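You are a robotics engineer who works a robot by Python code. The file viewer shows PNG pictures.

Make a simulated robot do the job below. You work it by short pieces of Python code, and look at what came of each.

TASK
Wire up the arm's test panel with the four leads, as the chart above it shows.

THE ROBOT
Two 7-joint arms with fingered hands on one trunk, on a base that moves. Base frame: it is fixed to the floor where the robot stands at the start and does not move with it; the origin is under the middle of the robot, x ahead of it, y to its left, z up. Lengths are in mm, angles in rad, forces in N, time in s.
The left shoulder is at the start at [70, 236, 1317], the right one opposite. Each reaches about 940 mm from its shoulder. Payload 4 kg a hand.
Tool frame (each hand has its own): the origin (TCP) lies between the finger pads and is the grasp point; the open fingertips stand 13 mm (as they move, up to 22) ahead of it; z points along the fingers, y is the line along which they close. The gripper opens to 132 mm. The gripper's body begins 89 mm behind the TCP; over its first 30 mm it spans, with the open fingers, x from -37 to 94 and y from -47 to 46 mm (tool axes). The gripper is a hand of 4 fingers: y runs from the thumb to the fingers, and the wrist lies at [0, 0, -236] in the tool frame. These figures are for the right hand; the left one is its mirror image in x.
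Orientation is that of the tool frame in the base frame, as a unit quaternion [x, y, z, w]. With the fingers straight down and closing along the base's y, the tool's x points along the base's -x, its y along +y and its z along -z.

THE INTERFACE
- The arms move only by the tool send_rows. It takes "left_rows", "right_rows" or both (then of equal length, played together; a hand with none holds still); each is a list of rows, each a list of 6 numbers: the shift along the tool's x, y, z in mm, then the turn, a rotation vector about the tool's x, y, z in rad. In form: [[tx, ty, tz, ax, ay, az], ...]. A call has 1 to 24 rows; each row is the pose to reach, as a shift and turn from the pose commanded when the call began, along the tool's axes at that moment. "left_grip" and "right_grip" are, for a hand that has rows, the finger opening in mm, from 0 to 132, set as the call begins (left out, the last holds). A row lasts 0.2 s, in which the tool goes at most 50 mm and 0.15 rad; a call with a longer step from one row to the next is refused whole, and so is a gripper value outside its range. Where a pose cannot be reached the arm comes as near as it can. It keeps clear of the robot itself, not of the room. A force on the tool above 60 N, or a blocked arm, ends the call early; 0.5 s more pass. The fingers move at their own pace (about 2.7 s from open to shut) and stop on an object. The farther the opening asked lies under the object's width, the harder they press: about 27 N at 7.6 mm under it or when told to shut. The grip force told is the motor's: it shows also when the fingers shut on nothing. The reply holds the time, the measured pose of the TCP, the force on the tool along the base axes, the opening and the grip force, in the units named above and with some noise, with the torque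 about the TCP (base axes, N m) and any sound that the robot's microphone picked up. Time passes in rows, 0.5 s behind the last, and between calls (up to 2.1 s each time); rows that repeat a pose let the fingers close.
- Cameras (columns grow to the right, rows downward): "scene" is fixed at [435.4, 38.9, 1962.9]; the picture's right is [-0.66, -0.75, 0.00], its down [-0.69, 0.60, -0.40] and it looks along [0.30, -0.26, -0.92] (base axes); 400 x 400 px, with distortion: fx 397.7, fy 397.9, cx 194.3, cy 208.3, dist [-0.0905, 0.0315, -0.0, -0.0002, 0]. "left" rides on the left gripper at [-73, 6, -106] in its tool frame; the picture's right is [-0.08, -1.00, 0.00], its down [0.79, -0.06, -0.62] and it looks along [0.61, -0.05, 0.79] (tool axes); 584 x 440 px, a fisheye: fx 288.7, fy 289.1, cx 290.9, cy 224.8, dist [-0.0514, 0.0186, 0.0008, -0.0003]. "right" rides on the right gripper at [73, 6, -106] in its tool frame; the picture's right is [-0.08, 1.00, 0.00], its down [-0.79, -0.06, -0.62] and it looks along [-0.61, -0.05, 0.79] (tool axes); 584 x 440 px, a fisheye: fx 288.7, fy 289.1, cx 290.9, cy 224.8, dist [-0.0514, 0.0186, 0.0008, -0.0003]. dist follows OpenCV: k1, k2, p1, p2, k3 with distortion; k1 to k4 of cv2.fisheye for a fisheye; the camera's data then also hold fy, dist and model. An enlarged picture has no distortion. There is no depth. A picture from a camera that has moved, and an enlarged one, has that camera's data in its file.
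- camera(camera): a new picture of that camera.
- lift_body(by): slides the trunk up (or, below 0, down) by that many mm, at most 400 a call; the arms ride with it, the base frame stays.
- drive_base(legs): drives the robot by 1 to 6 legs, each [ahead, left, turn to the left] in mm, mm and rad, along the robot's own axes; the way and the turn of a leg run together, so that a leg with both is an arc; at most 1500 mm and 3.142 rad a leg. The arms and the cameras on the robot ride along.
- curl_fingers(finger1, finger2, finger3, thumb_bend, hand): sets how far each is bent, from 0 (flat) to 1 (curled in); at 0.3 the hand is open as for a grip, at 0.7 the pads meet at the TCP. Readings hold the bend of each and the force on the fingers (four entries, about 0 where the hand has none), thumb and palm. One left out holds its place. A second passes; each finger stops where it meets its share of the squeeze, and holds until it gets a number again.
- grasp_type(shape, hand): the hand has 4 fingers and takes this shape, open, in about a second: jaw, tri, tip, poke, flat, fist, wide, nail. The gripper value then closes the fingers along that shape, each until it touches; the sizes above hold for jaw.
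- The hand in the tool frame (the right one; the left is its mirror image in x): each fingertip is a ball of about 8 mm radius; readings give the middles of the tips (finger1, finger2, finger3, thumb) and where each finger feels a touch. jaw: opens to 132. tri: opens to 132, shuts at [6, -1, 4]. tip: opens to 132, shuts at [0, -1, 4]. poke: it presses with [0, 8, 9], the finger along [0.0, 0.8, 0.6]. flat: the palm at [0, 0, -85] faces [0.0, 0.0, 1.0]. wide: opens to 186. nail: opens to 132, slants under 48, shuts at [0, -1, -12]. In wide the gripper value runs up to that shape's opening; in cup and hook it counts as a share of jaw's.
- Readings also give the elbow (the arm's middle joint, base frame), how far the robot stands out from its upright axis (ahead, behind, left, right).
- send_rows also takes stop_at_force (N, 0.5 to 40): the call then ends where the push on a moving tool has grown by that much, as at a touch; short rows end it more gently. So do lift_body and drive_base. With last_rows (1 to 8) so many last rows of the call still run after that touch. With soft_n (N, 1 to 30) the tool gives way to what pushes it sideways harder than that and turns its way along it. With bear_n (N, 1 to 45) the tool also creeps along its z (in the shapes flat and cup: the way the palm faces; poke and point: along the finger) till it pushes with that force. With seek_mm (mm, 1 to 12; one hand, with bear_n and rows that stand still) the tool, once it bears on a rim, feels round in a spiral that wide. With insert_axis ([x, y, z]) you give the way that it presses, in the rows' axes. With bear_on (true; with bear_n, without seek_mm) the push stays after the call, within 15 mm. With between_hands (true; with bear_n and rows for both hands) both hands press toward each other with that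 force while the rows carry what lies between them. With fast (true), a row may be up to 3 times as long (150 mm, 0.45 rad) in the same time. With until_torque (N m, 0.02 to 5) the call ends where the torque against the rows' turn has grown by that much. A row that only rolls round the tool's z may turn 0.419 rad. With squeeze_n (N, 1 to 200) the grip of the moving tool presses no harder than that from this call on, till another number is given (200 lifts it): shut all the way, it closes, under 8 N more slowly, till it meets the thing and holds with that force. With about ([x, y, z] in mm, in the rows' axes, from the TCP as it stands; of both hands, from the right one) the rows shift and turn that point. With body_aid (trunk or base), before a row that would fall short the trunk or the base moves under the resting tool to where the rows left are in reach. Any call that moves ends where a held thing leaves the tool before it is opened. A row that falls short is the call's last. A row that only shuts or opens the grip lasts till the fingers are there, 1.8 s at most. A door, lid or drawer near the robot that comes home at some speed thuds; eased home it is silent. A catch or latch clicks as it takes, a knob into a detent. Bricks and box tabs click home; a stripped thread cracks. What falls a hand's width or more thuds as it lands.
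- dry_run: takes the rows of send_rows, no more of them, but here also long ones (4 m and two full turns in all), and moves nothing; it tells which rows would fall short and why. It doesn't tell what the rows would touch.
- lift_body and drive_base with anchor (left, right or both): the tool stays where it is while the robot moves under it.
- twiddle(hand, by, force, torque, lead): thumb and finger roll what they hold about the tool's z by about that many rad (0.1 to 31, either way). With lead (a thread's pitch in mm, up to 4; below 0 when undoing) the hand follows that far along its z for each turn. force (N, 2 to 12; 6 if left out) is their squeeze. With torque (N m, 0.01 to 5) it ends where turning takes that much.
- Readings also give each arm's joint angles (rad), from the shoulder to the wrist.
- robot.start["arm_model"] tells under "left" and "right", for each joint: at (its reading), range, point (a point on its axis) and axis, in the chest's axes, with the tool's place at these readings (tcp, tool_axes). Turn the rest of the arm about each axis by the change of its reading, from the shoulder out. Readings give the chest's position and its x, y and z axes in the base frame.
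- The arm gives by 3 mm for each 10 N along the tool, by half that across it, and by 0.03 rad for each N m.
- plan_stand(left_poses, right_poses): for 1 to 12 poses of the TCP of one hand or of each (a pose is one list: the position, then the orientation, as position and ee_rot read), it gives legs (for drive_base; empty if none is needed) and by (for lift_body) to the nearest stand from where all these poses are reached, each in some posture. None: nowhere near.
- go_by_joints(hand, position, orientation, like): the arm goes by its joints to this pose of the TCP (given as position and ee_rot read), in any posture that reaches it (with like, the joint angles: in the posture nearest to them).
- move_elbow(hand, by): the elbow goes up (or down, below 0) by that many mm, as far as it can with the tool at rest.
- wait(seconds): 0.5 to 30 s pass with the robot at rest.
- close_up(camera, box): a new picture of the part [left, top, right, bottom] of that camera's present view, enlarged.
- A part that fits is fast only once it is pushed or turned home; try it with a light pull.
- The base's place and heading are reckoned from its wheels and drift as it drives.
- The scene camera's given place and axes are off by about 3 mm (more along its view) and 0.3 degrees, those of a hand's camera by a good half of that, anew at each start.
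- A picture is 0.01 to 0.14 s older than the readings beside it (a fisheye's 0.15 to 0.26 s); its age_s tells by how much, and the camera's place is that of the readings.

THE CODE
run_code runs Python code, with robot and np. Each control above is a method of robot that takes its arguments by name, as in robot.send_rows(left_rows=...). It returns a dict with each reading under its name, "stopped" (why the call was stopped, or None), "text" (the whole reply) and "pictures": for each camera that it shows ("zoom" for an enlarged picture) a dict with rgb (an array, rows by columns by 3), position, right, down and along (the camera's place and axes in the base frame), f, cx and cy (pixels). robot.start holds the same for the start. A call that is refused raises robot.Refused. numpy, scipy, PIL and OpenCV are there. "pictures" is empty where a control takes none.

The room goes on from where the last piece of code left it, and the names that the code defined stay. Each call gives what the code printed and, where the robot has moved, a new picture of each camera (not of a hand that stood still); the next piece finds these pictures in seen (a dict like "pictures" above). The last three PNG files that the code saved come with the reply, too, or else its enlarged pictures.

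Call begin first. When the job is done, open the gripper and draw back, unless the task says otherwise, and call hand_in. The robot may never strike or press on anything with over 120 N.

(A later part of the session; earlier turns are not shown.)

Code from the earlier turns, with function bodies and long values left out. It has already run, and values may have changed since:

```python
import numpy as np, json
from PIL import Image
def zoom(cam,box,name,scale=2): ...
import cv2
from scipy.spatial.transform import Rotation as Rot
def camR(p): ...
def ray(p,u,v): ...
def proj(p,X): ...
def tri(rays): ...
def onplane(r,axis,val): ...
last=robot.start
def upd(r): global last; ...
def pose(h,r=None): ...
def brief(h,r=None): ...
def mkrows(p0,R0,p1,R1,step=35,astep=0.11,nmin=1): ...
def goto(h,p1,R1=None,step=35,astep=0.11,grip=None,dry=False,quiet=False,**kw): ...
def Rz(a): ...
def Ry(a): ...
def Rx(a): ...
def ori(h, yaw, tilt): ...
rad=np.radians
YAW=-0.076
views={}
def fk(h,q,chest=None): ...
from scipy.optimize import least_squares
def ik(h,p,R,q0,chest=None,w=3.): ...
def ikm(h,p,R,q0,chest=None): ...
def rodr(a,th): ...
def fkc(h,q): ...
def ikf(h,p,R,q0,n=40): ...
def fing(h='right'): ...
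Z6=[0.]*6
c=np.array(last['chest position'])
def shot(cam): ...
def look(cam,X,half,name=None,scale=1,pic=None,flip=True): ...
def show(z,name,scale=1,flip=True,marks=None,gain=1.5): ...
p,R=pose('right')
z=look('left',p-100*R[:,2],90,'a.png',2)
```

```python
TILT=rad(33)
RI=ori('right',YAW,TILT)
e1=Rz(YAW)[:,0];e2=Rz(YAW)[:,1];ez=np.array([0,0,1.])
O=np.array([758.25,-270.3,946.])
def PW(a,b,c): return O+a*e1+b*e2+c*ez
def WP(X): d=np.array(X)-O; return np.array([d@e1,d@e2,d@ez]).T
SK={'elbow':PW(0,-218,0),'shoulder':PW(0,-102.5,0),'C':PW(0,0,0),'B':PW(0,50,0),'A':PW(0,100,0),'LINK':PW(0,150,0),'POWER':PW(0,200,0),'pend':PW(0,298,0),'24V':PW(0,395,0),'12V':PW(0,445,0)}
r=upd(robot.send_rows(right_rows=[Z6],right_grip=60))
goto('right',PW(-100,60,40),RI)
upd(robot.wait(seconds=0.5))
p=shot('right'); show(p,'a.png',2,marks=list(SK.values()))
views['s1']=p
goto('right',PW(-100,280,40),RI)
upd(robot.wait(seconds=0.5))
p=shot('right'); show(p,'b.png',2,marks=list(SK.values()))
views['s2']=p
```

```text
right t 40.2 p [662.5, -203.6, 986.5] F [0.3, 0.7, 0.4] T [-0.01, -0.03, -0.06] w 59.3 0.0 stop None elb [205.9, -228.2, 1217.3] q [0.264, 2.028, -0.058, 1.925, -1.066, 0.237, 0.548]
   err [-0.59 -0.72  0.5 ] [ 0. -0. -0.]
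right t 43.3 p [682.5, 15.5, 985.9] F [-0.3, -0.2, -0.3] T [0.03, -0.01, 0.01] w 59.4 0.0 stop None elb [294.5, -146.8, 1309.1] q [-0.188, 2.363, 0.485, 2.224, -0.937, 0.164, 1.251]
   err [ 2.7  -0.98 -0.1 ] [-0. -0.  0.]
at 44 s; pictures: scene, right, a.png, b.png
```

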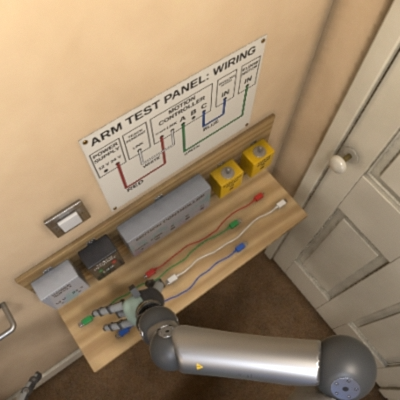

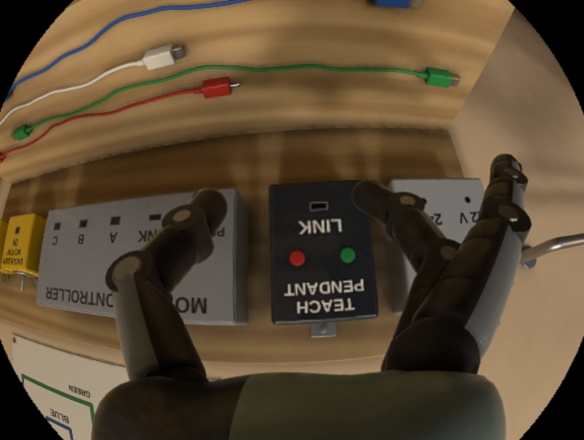

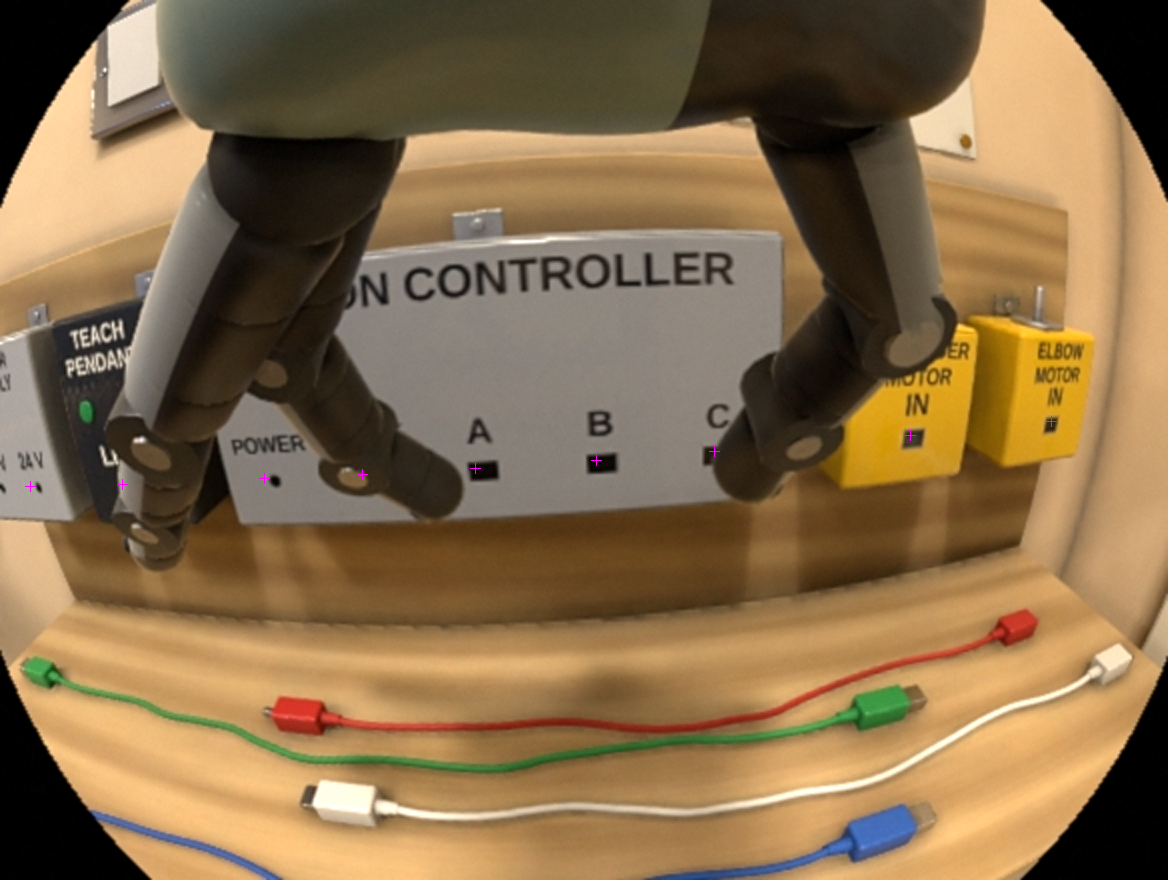

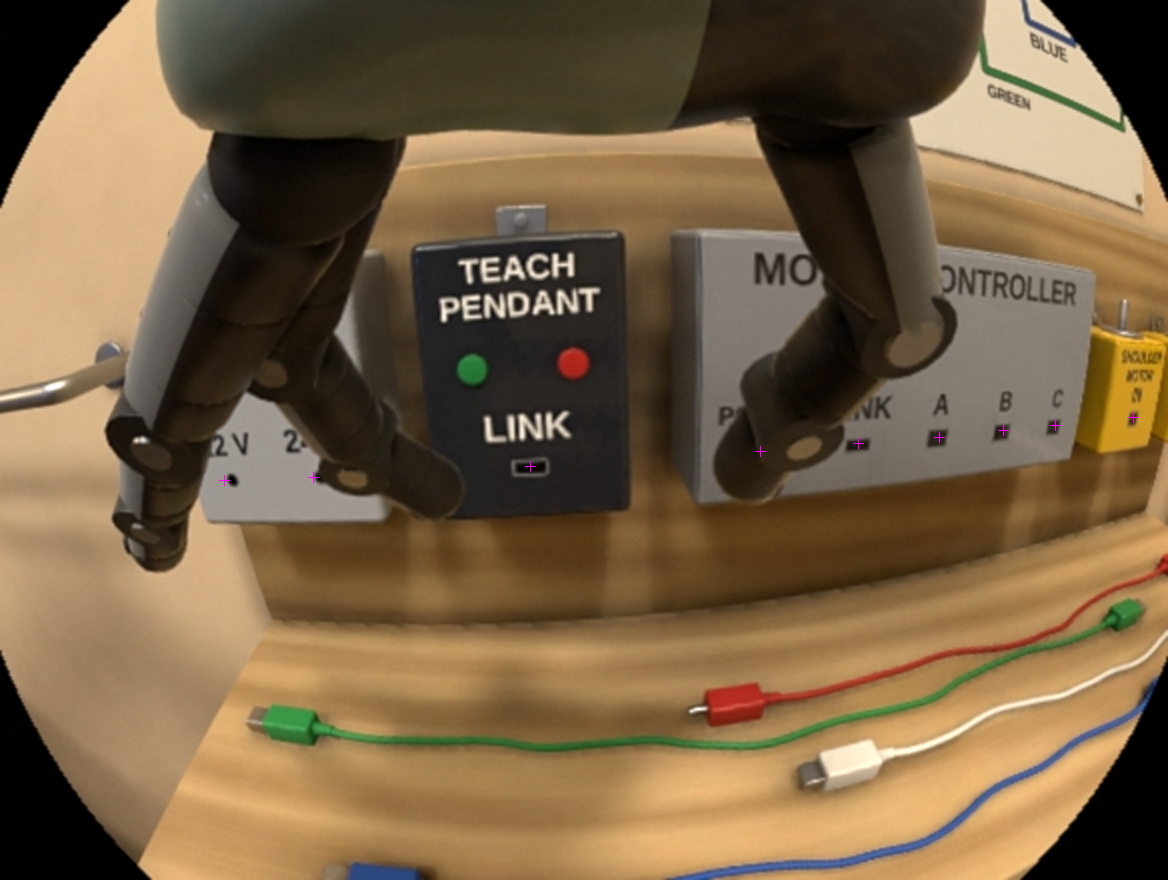

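```python
p=views['s2']
z=look('right',SK['pend'],22,'a.png',1.5,pic=p)
wl=onplane(ray(p,165,57),2,830); rl=onplane(ray(p,220,88),2,830)
z=look('right',wl,35,'b.png',1.5,pic=p)
z=look('right',rl,35,'c.png',1.5,pic=p)
```

```text
at 44 s; pictures: a.png, b.png, c.png
```

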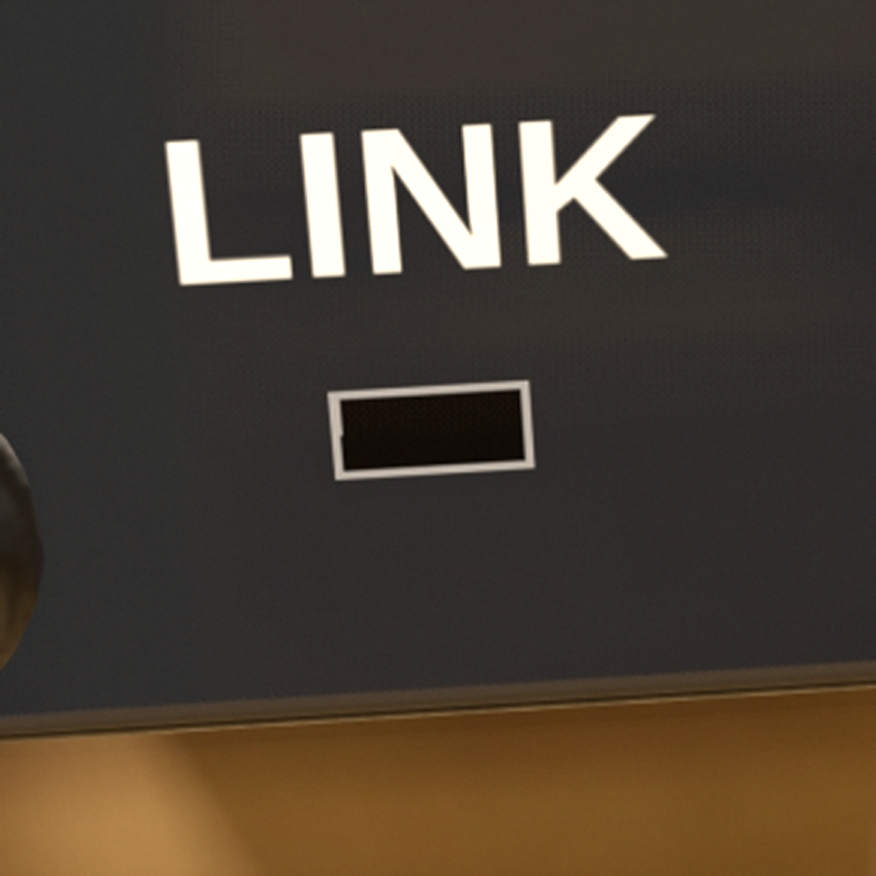

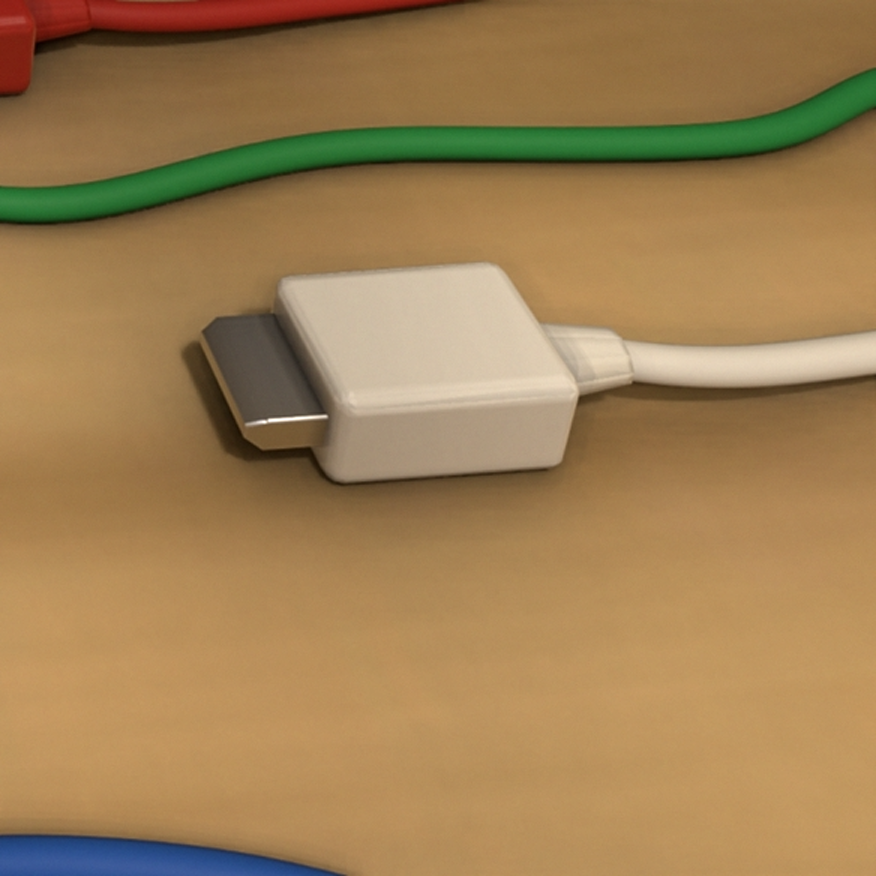

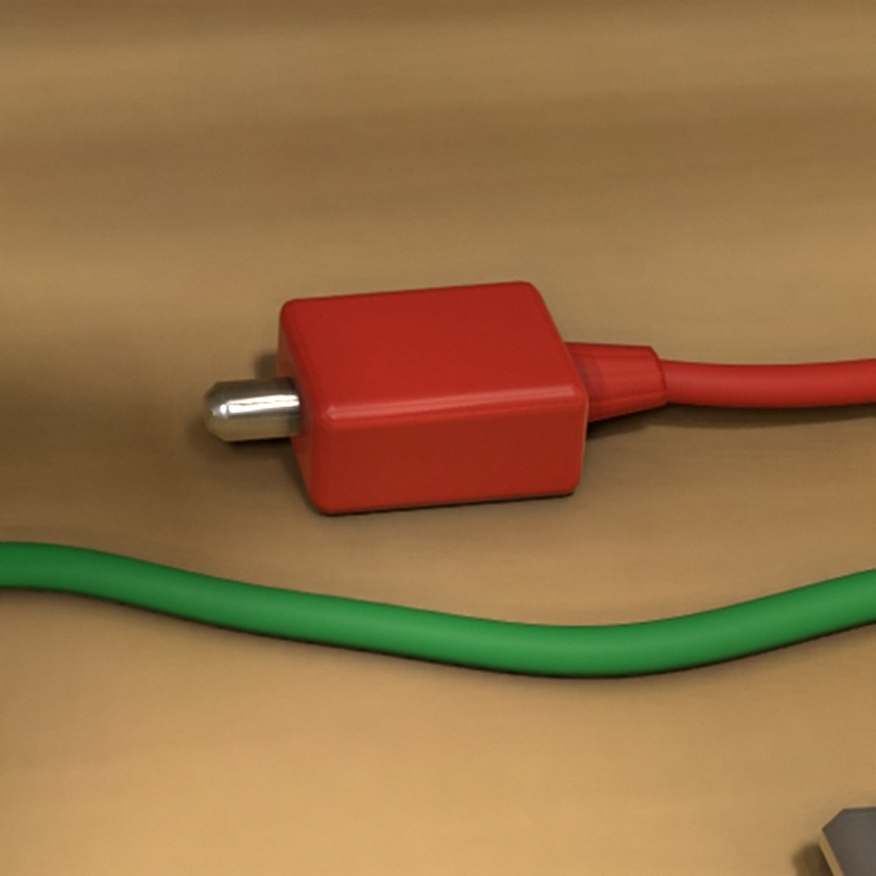

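```python
from scipy import ndimage as ndi
def det_sock(z,X,maxd=6.):
    g=cv2.GaussianBlur(z['rgb'].astype(np.float32).max(2),(0,0),1.2)
    uv=proj(z,X); dist=(np.array(X)-z['position'])@z['along']; ppm=z['f']/dist
    H,W=g.shape
    yy,xx=np.mgrid[:H,:W]; near=(xx-uv[0])**2+(yy-uv[1])**2<(maxd*ppm)**2
    if near.sum()==0: return None
    lo=np.percentile(g[near],2); ring=(xx-uv[0])**2+(yy-uv[1])**2<(14*ppm)**2
    hi=np.percentile(g[ring],70)
    if hi-lo<8: return None
    lab,n=ndi.label(g<lo+.55*(hi-lo)); best=None
    for i in np.unique(lab[near]):
        if i==0: continue
        m=lab==i; a=m.sum()/ppm**2
        if a<8 or a>220 or m[0].any() or m[-1].any() or m[:,0].any() or m[:,-1].any(): continue
        c=np.array(ndi.center_of_mass(ndi.binary_fill_holes(m)))[::-1]; d=np.linalg.norm(c-uv)/ppm
        if best is None or d<best[0]: best=(d,c,a,m)
    return best if best and best[0]<maxd else None
OBS=[]
def survey(tag,cam='right',keys=None):
    upd(robot.wait(seconds=0.6)); p=shot(cam); views[tag]=p; got=[]
    for k in keys or SK:
        X=SK[k]; c=(X-p['position'])@camR(p)
        if np.arctan2(np.hypot(c[0],c[1]),c[2])>rad(42): continue
        z=look(cam,X,int(max(16,288*20/np.linalg.norm(c))),pic=p); b=det_sock(z,X)
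        if b: OBS.append((tag,cam,k,b[1],{a:v for a,v in z.items() if a!='rgb'})); got.append((k,round(b[0],1),round(b[2])))
    print(tag,got)
survey('s2')
for i,(a,b,c,yw,t) in enumerate([(-70,360,0,0,33),(-110,300,-20,15,40),(-70,200,60,-15,20),(-70,150,0,0,33),(-70,40,0,0,33),(-130,40,-30,20,42),(-80,-40,70,-20,20),(-70,-110,0,0,33),(-90,-170,20,-10,33)]):
    r=goto('right',PW(a,b,c),ori('right',YAW+rad(yw),rad(t)),quiet=True)
    survey('c%d'%i)
brief('right')
```

```text
s2 [('A', np.float64(1.6), 102), ('LINK', np.float64(0.9), 65), ('pend', np.float64(0.5), 60), ('12V', np.float64(4.5), 31)]
c0 [('POWER', np.float64(1.2), 30), ('pend', np.float64(5.5), 21), ('24V', np.float64(2.4), 32)]
c1 [('LINK', np.float64(2.8), 83), ('pend', np.float64(1.7), 64), ('24V', np.float64(4.1), 31)]
c2 [('shoulder', np.float64(1.0), 72), ('C', np.float64(1.5), 71), ('A', np.float64(5.6), 15), ('LINK', np.float64(0.6), 53), ('POWER', np.float64(1.1), 25), ('pend', np.float64(4.4), 9)]
c3 [('A', np.float64(1.0), 107), ('LINK', np.float64(2.0), 69), ('POWER', np.float64(3.1), 31)]
c4 [('C', np.float64(1.4), 109), ('B', np.float64(0.8), 110), ('A', np.float64(0.3), 111)]
c5 [('shoulder', np.float64(3.3), 146), ('C', np.float64(2.1), 120), ('B', np.float64(2.6), 113), ('A', np.float64(3.2), 107), ('LINK', np.float64(3.9), 65), ('POWER', np.float64(4.4), 27)]
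c6 [('shoulder', np.float64(2.5), 86), ('B', np.float64(3.2), 98)]
c7 [('shoulder', np.float64(4.3), 112)]
c8 [('elbow', np.float64(3.2), 107), ('shoulder', np.float64(5.7), 20)]
right t 65.0 p [658.8, -431.7, 966.3] F [-0.6, 0.3, -0.1] T [-0.05, -0.01, -0.02] w 59.4 0.1 stop None elb [243.3, -235.2, 1199.7] q [0.037, 1.99, -0.141, 1.246, -0.977, 0.421, 0.152]
at 65 s; pictures: scene, right, 134_zoom.png, 138_zoom.png, 139_zoom.png
```

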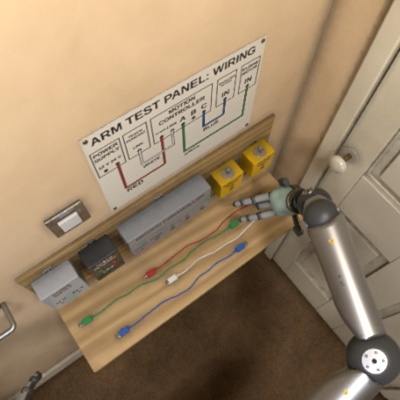

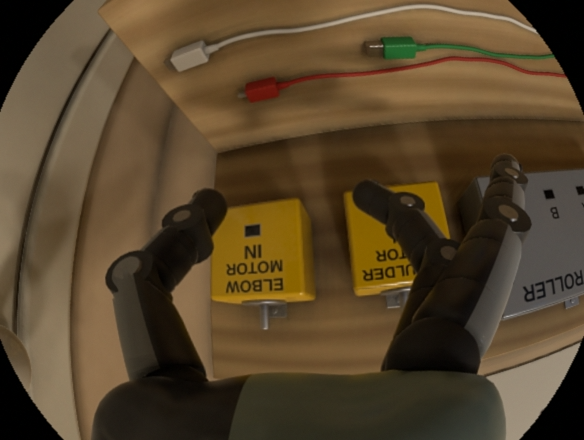

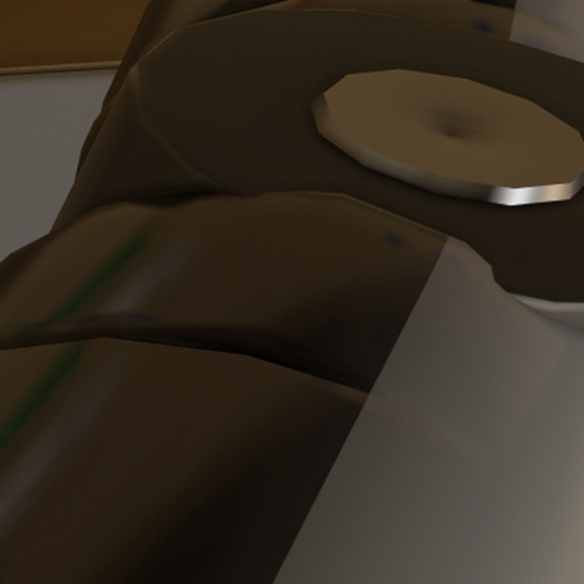

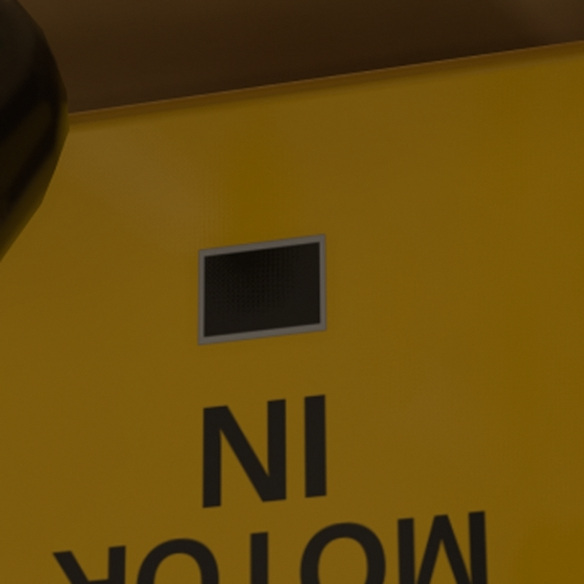

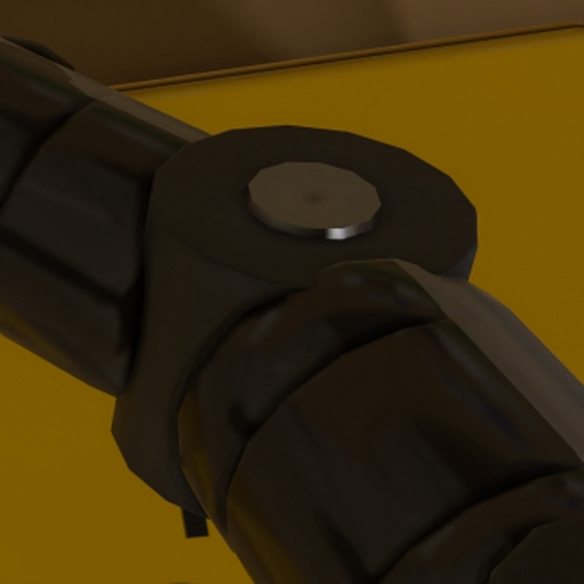

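```python
r=goto('right',PW(-110,-200,-20),ori('right',YAW,rad(40)),quiet=True); survey('c9')
r=goto('right',PW(-90,-110,60),ori('right',YAW-rad(25),rad(25)),quiet=True); survey('c10')
bad={('c0','pend'),('c2','A'),('c2','pend'),('c8','shoulder'),('c5','shoulder')}
OB=[o for o in OBS if (o[0],o[2]) not in bad]
keys=[k for k in SK]
def corr(z,x):
    z=dict(z); R=camR(z); z['position']=np.array(z['position'])+R@x[:3]; R=R@Rot.from_rotvec(x[3:6]).as_matrix()
    z['right'],z['down'],z['along']=R.T; return z
def res(x,full=False):
    # face: a0,yaw ; heights c0 ; b per socket
    out=[]
    for tag,cam,k,uv,z in OB:
        X=PW(x[6],0,x[8])+x[9+keys.index(k)]*(e2+x[7]*e1); zz=corr(z,x)
        d=(X-zz['position'])@zz['along']
        out.append((proj(zz,X)-uv)*d/z['f'])
    if full: return out
    return np.r_[np.ravel(out)/0.4,x[:3]/1.7,x[3:6]/0.003]
x0=np.r_[np.zeros(9),[WP(SK[k])[1] for k in keys]]
s=least_squares(res,x0,loss='soft_l1',x_scale='jac'); x=s.x
print(x[:3],x[3:6]*1000,x[6],x[7]*1000,x[8],dict(zip(keys,x[9:].round(1))))
print(np.sqrt(np.diag(np.linalg.inv(s.jac.T@s.jac))))
for o,r_ in zip(OB,res(x,True)): print(o[0],o[2],r_)
```

```text
c9 [('elbow', np.float64(3.7), 121)]
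c10 [('elbow', np.float64(3.5), 85), ('C', np.float64(4.5), 117)]
[ 2.03  0.56 -2.62] [-2.22  1.34 -0.85] 1.719172020166358 2.667814234287018 0.15376004497011492 {'elbow': np.float64(-219.8), 'shoulder': np.float64(-104.0), 'C': np.float64(0.4), 'B': np.float64(50.7), 'A': np.float64(100.7), 'LINK': np.float64(150.8), 'POWER': np.float64(200.6), 'pend': np.float64(300.9), '24V': np.float64(395.6), '12V': np.float64(446.6)}
[1.29 1.68 0.75 0.   0.   0.   0.47 0.   1.74 1.37 1.37 1.35 1.43 1.44 1.41 1.44 1.4  1.36 1.32]
s2 A [-0.12 -0.28]
s2 LINK [-0.1  -0.22]
s2 pend [-0.25 -0.11]
s2 12V [-0.   -0.04]
c0 POWER [ 0.73 -0.32]
c0 24V [-0.07 -0.57]
c1 LINK [-0.15  0.55]
c1 pend [0.26 0.38]
c1 24V [0.06 0.24]
c2 shoulder [0.06 0.19]
c2 C [-0.34  0.4 ]
c2 LINK [-0.08  0.58]
c2 POWER [-0.31  0.69]
c3 A [ 0.46 -0.28]
c3 LINK [ 0.48 -0.15]
c3 POWER [ 0.19 -0.05]
c4 C [-2.34 -0.28]
c4 B [-2.47 -0.25]
c4 A [-2.95 -0.2 ]
c5 C [0.3  0.03]
c5 B [0.4  0.03]
c5 A [0.21 0.05]
c5 LINK [0.11 0.05]
c5 POWER [-0.31  0.07]
c6 shoulder [-0.15  0.2 ]
c6 B [0.19 0.36]
c7 shoulder [0.19 0.75]
c8 elbow [-0.12 -0.39]
c9 elbow [-0.45  0.03]
c10 elbow [ 0.8  -1.23]
c10 C [ 0.43 -0.1 ]
at 68 s; pictures: scene, right, 149_zoom.png, 150_zoom.png, 151_zoom.png
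```

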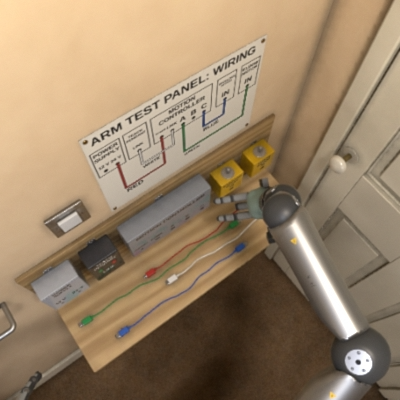

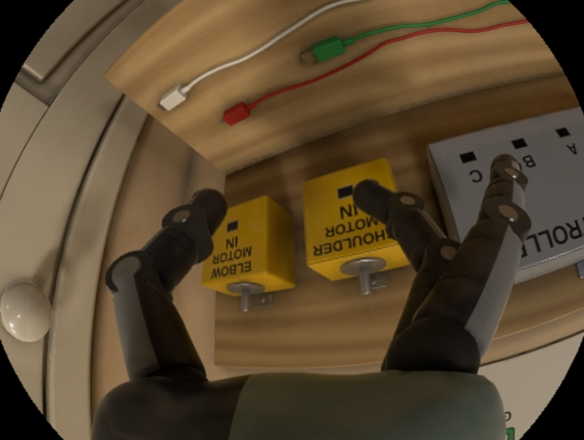

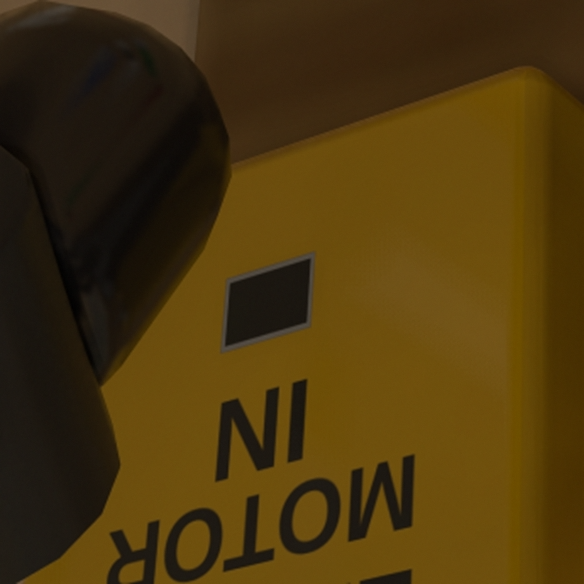

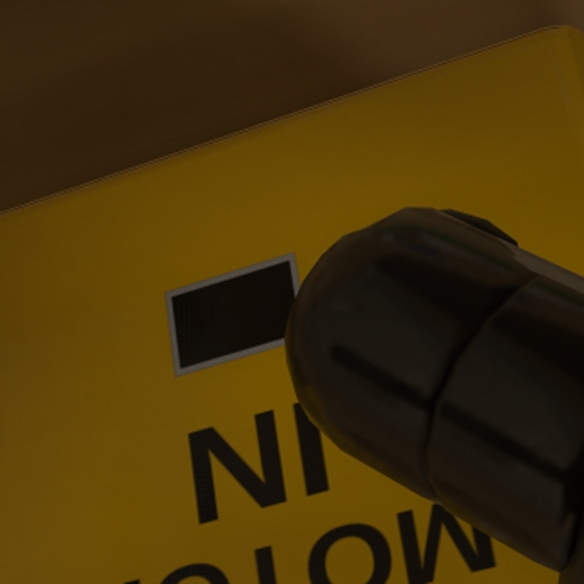

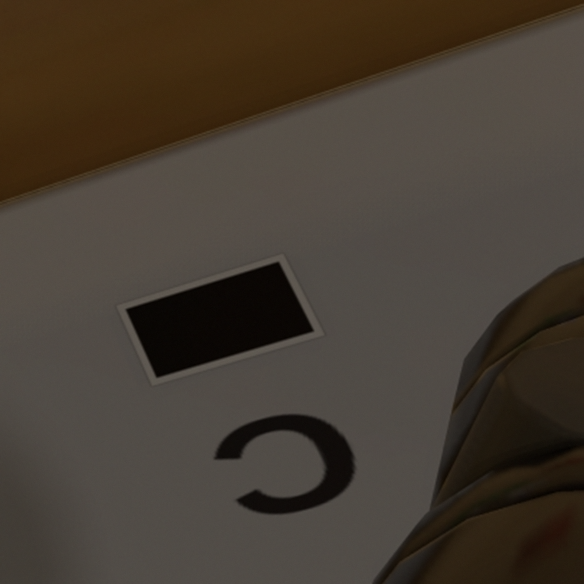

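```python
CAL={'right':x[:6].copy(),'left':np.zeros(6),'scene':np.zeros(6)}
bs=dict(zip(keys,x[9:]))
O=PW(x[6],0,x[8]); YAW=YAW-x[7]; e1=Rz(YAW)[:,0];e2=Rz(YAW)[:,1]
SK={k:PW(0,bs[k],0) for k in keys}; RI=ori('right',YAW,TILT)
def shot(cam): return corr(robot.camera(camera=cam)['pictures'][cam],CAL[cam])
def look(cam,X,half,name=None,scale=1,pic=None,flip=True):
    p=pic or shot(cam); u,v=proj(p,X); H,W=p['rgb'].shape[:2]
    u=min(max(u,half),W-half); v=min(max(v,half),H-half)
    z=robot.close_up(camera=cam,box=[int(round(u-half)),int(round(v-half)),int(round(u-half))+2*half,int(round(v-half))+2*half])['pictures']['zoom']
    z=corr(z,CAL[cam])
    if name: show(z,name,scale,flip and cam!='scene')
    return z
def topmap(p,c,name,arange=(70,-230),brange=(520,-320),s=1.6,gain=1.5):
    A=np.arange(arange[0],arange[1],-1/s);B=np.arange(brange[0],brange[1],-1/s)
    X=O+A[:,None,None]*e1+B[None,:,None]*e2+c*ez
    uv=proj(p,X.reshape(-1,3)).reshape(len(A),len(B),2).astype(np.float32)
    im=cv2.remap(p['rgb'],uv[...,0],uv[...,1],cv2.INTER_CUBIC)
    im=np.clip(im*gain,0,255).astype(np.uint8)
    for a in range(-300,100,50):
        v=int((arange[0]-a)*s); im[v:v+1,::4]=255 if 0<=v<len(A) else im[v:v+1,::4]; cv2.putText(im,str(a),(2,v-2),0,0.45,(255,255,0))
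    for b in range(-350,550,50):
        u=int((brange[0]-b)*s)
        if 0<=u<len(B): im[::4,u]=255; cv2.putText(im,str(b),(u+2,12),0,0.45,(255,255,0))
    if name: Image.fromarray(im).save(name)
    return im
s1,s2=corr(views['s1'],CAL['right']),corr(views['s2'],CAL['right'])
def fl(u,v,s=2,W=584,H=440): return ((W*s-1-u+.5)/s-.5,(H*s-1-v+.5)/s-.5)
X,e=tri([ray(s1,*fl(265,713)),ray(s2,*fl(690,711))]); print('red tip',WP(X),e)
X,e=tri([ray(s1,*fl(75,602)),ray(s2,*fl(272,620))]); print('shelf back L',WP(X),e)
goto('right',PW(-120,60,90),ori('right',YAW,rad(0)))
upd(robot.wait(seconds=0.6)); p=shot('right'); views['top0']=p
topmap(p,-117,'a.png'); topmap(shot('scene'),-117,'b.png',gain=1.2);
```

```text
red tip [ -34.17  233.67 -120.27] [0.52, 0.52]
shelf back L [  58.74  492.56 -130.21] [1.17, 1.17]
right t 70.8 p [643.7, -200.4, 1037.0] F [0.0, -1.2, 0.8] T [0.01, -0.01, 0.04] w 59.4 0.2 stop None elb [357.1, -98.4, 1321.9] q [-0.38, 2.564, 0.106, 1.309, -1.379, 0.983, 0.182]
   err [-1.35  0.79  0.85] [ 0.  0. -0.]
at 71 s; pictures: scene, right, a.png, b.png
```

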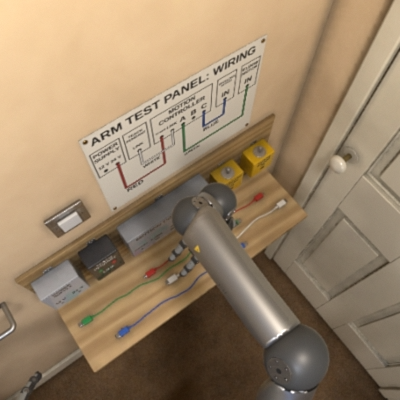

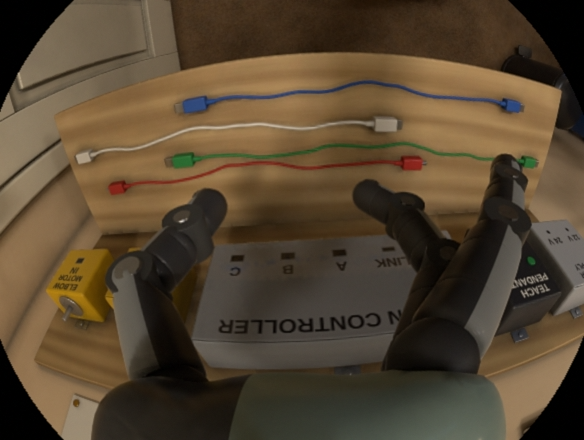

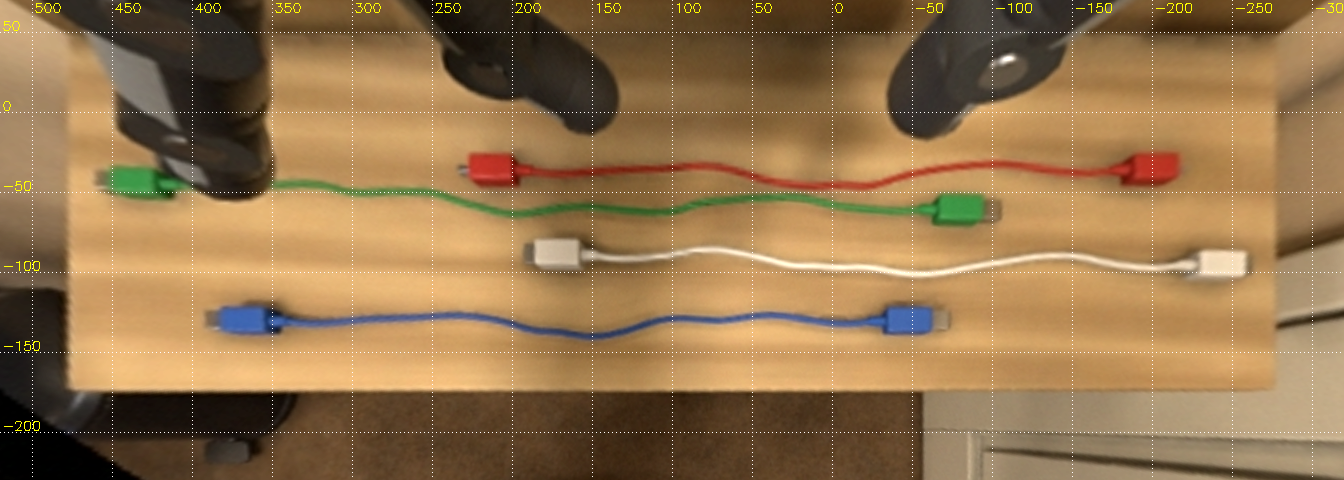

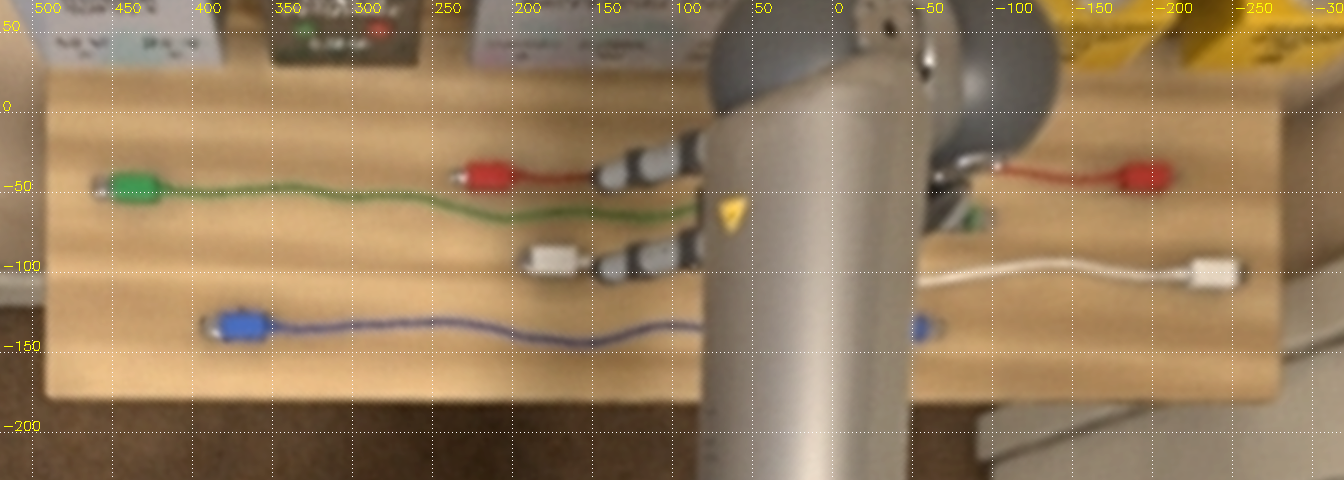

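```python
from scipy.spatial import ConvexHull
def score(rgb,col):
    a=cv2.GaussianBlur(rgb.astype(np.float32),(0,0),1.0); R,G,B=a[...,0],a[...,1],a[...,2]; s=R+G+B+6
    if col=='red': return (R-2.2*G)/s
    if col=='green': return (G-1.3*R-1)/s
    if col=='blue': return (B-1.3*R-2)/s
    if col=='white': return np.minimum((B-0.64*R)/s,(s-150)/600)
def contour(z,col,X):
    m=(score(z['rgb'],col)>0).astype(np.uint8)
    m=cv2.morphologyEx(m,cv2.MORPH_OPEN,np.ones((5,5),np.uint8))
    cs,_=cv2.findContours(m,cv2.RETR_EXTERNAL,cv2.CHAIN_APPROX_NONE)
    uv=proj(z,X); cs=[c for c in cs if len(c)>80]
    c=max(cs,key=lambda c:cv2.pointPolygonTest(c,(float(uv[0]),float(uv[1])),True))[:,0].astype(float)
    H,W=m.shape; c=c[(c[:,0]>2)&(c[:,1]>2)&(c[:,0]<W-3)&(c[:,1]<H-3)]
    return c[::3]
SG=np.array([[i,j,k] for i in(-1,1) for j in(-1,1) for k in(-1,1)],float)
def sdist(z,c,X,R,dim,r=1.3):
    V=X+(SG*(np.array(dim)/2-r))@R.T; uv=proj(z,V); h=uv[ConvexHull(uv).vertices]
    A=h;B=np.roll(h,-1,0);d=B-A
    t=np.clip(((c[:,None]-A)*d).sum(2)/(d*d).sum(1),0,1); q=A+t[...,None]*d
    dist=np.linalg.norm(c[:,None]-q,axis=2).min(1)
    ins=((d[:,0]*(c[:,None,1]-A[:,1])-d[:,1]*(c[:,None,0]-A[:,0]))>0).all(1)
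    ppm=z['f']/((X-z['position'])@z['along'])
    return (np.where(ins,-dist,dist)+0.5)/ppm-r
EDG=[(i,j) for i in range(8) for j in range(i) if np.abs(SG[i]-SG[j]).sum()==2]
def overlay(z,name,boxes=(),pts=None,marks=(),scale=1.5,flip=True,gain=1.5):
    a=np.clip(z['rgb'].astype(float)*gain,0,255).astype(np.uint8); a=cv2.resize(a,None,fx=scale,fy=scale,interpolation=cv2.INTER_CUBIC)
    f=lambda uv: tuple(int(round(k*16)) for k in ((np.array(uv)+.5)*scale-.5))
    for X,R,dim in boxes:
        uv=proj(z,X+(SG*np.array(dim)/2)@R.T)
        for i,j in EDG: cv2.line(a,f(uv[i]),f(uv[j]),(255,255,0),1,cv2.LINE_AA,4)
    if pts is not None:
        for q in pts: cv2.circle(a,f(q),10,(0,255,255),-1,cv2.LINE_AA,4)
    for m in marks: cv2.drawMarker(a,tuple(k//16 for k in f(proj(z,m))),(255,0,255),cv2.MARKER_CROSS,14,1)
    if flip: a=a[::-1,::-1]
    if name: Image.fromarray(a).save(name)
    return a
DIM={k:np.array([28,18,14.]) for k in('red','green','blue','white')}
def fit_lying(zs,col,X0,yaw0,free_dim=False,fixz=None):
    cs=[contour(z,col,X0) for z in zs]
    def unp(x):
        X=x[:3].copy()
        if fixz is not None: X[2]=fixz
        return X,Rz(x[3]),(x[4:7] if free_dim else DIM[col])
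    def f(x): return np.concatenate([sdist(z,c,*unp(x)) for z,c in zip(zs,cs)])
    x=np.r_[X0,yaw0,DIM[col]]
    for fs in (2,0.7,0.25): x=least_squares(f,x,loss='cauchy' if fs>1 else 'arctan',f_scale=fs,x_scale=[1,1,1,.05,1,1,1]).x
    X,R,dim=unp(x); rr=f(x)
    print(col,'abc',WP(X),'yaw',round(np.degrees(x[3]-YAW),1),'dim',dim,'inl',np.mean(abs(rr)<.3).round(2))
    return X,R,dim,cs
Xw=PW(-89,172,-121); zs=[]
def grab(X,half=None,cam='right',size=32):
    upd(robot.wait(seconds=0.6)); p=shot(cam)
    return look(cam,X,half or int(288*size/np.linalg.norm(X-p['position'])),pic=p)
zs.append(grab(Xw))
goto('right',PW(-110,140,-30),ori('right',YAW+rad(20),rad(20))); zs.append(grab(Xw))
goto('right',PW(-95,165,-50),ori('right',YAW+rad(90),TILT),dry=True)
X,R,dim,cs=fit_lying(zs,'white',Xw,YAW+rad(90),True)
overlay(zs[1],'a.png',[(X,R,dim)],cs[1]);overlay(zs[0],'b.png',[(X,R,dim)],cs[0]);
```

```text
right t 73.5 p [662.6, -120.9, 915.7] F [-0.4, 0.2, -0.2] T [0.03, -0.01, 0.02] w 59.4 0.0 stop None elb [271.7, -217.5, 1228.9] q [-0.148, 2.079, 0.209, 1.939, -1.042, 0.37, 0.379]
   err [ 1.29  1.32 -0.45] [-0.   -0.01  0.  ]
every row is in reach
right fingertips at the last pose, as now bent (base frame): [[575.0, -117.0, 895.0], [641.0, -93.0, 893.0], [577.0, -78.0, 920.0], [718.0, -100.0, 893.0]]
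white abc [ -89.3   171.72 -113.27] yaw 89.2 dim [27.43 18.83  2.85] inl 0.49
at 74 s; pictures: scene, right, a.png, b.png
```

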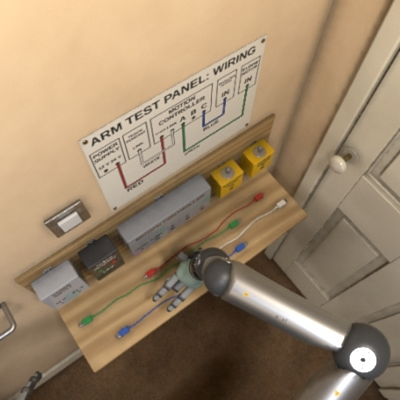

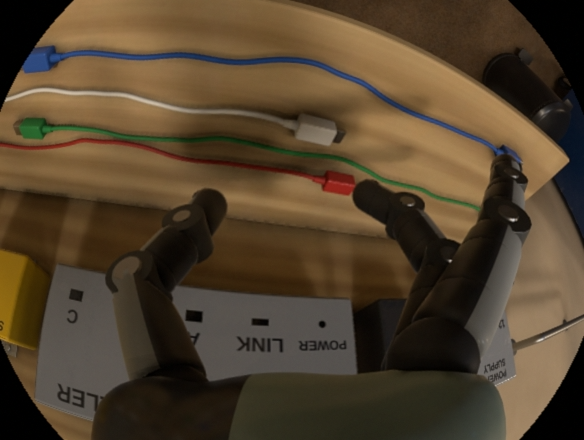

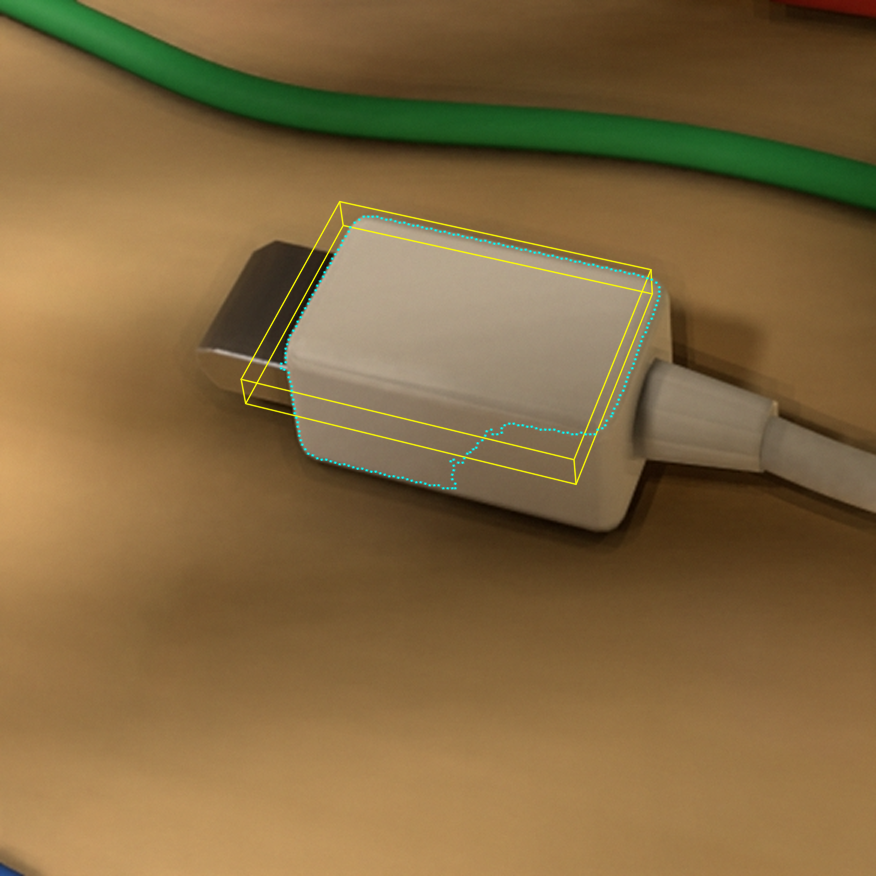

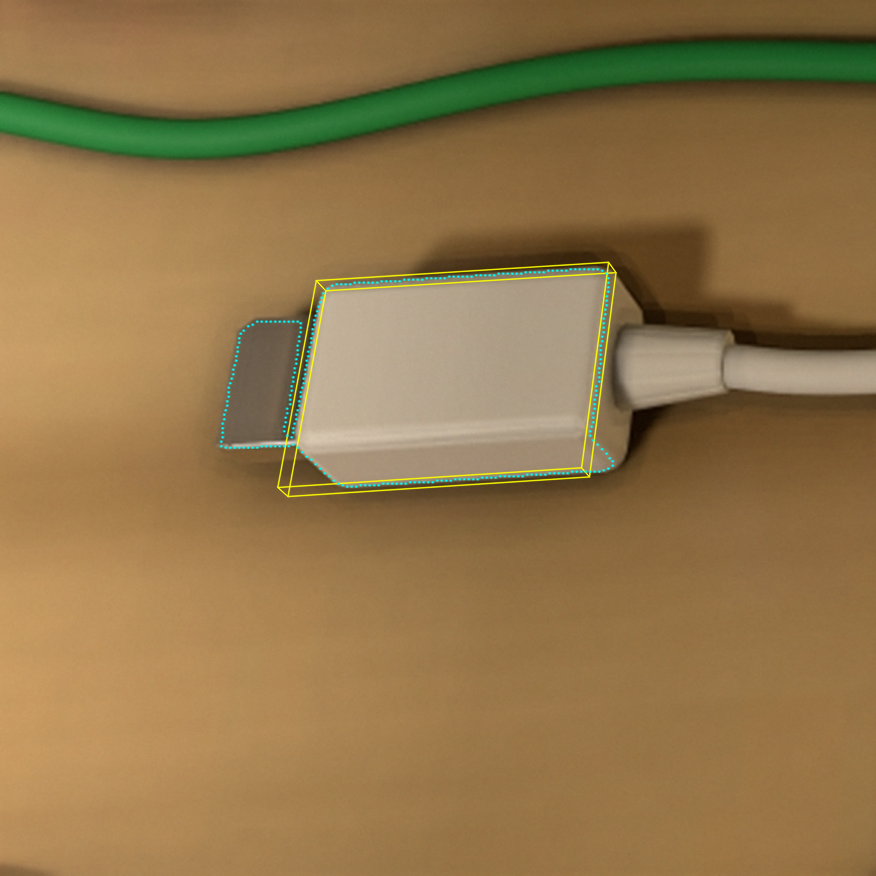

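```python
def score(rgb,col):
    a=cv2.GaussianBlur(rgb.astype(np.float32),(0,0),1.0); R,G,B=a[...,0],a[...,1],a[...,2]; s=R+G+B+6
    if col=='red': return (R-2.2*G)/s
    if col=='green': return (G-1.3*R-1)/s
    if col=='blue': return (B-1.3*R-2)/s
    if col=='white': return np.minimum((B-0.56*R)/s,(s-95)/600)
Xr=PW(-35,213,-121); zr=[grab(Xr)]
goto('right',PW(-92,165,-60),ori('right',YAW+rad(90),TILT),grip=44); zs.append(grab(Xw)); zr.append(grab(Xr))
goto('right',PW(-130,200,-70),ori('right',YAW+rad(50),TILT)); zs.append(grab(Xw)); zr.append(grab(Xr))
X,R,dim,cs=fit_lying(zs,'white',Xw,YAW+rad(90),True)
im=[overlay(z,None,[(X,R,dim)],c,scale=1) for z,c in zip(zs,cs)]
Image.fromarray(np.vstack([np.hstack(im[:2]),np.hstack(im[2:])])).save('a.png')
X2,R2,dim2,cs=fit_lying(zr,'red',Xr,YAW+rad(90),True)
Image.fromarray(np.hstack([overlay(z,None,[(X2,R2,dim2)],c,scale=1) for z,c in zip(zr,cs)])).save('b.png')
```

```text
right t 77.5 p [682.2, -99.7, 887.2] F [-0.7, 0.3, 0.1] T [-0.01, -0.01, -0.02] w 44.7 0.0 stop None elb [356.1, -185.2, 1232.0] q [-0.536, 2.234, 0.143, 1.504, -0.641, 1.086, -0.826]
   err [ 0.98 -0.99  1.05] [ 0. -0.  0.]
right t 81.2 p [645.2, -60.9, 877.3] F [0.0, 0.1, -0.3] T [0.0, 0.0, 0.04] w 44.7 0.0 stop None elb [238.0, -250.6, 1144.2] q [0.091, 1.812, -0.026, 2.046, -0.927, 0.377, -0.14]
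   err [-0.88 -0.07  1.15] [ 0.  0. -0.]
white abc [-113.52   98.66 -117.14] yaw 71.8 dim [189.52  16.34   2.62] inl 0.12
red abc [ -37.93  203.36 -116.64] yaw 90.2 dim [41.83 15.27 11.58] inl 0.25
at 82 s; pictures: scene, right, a.png, b.png
```

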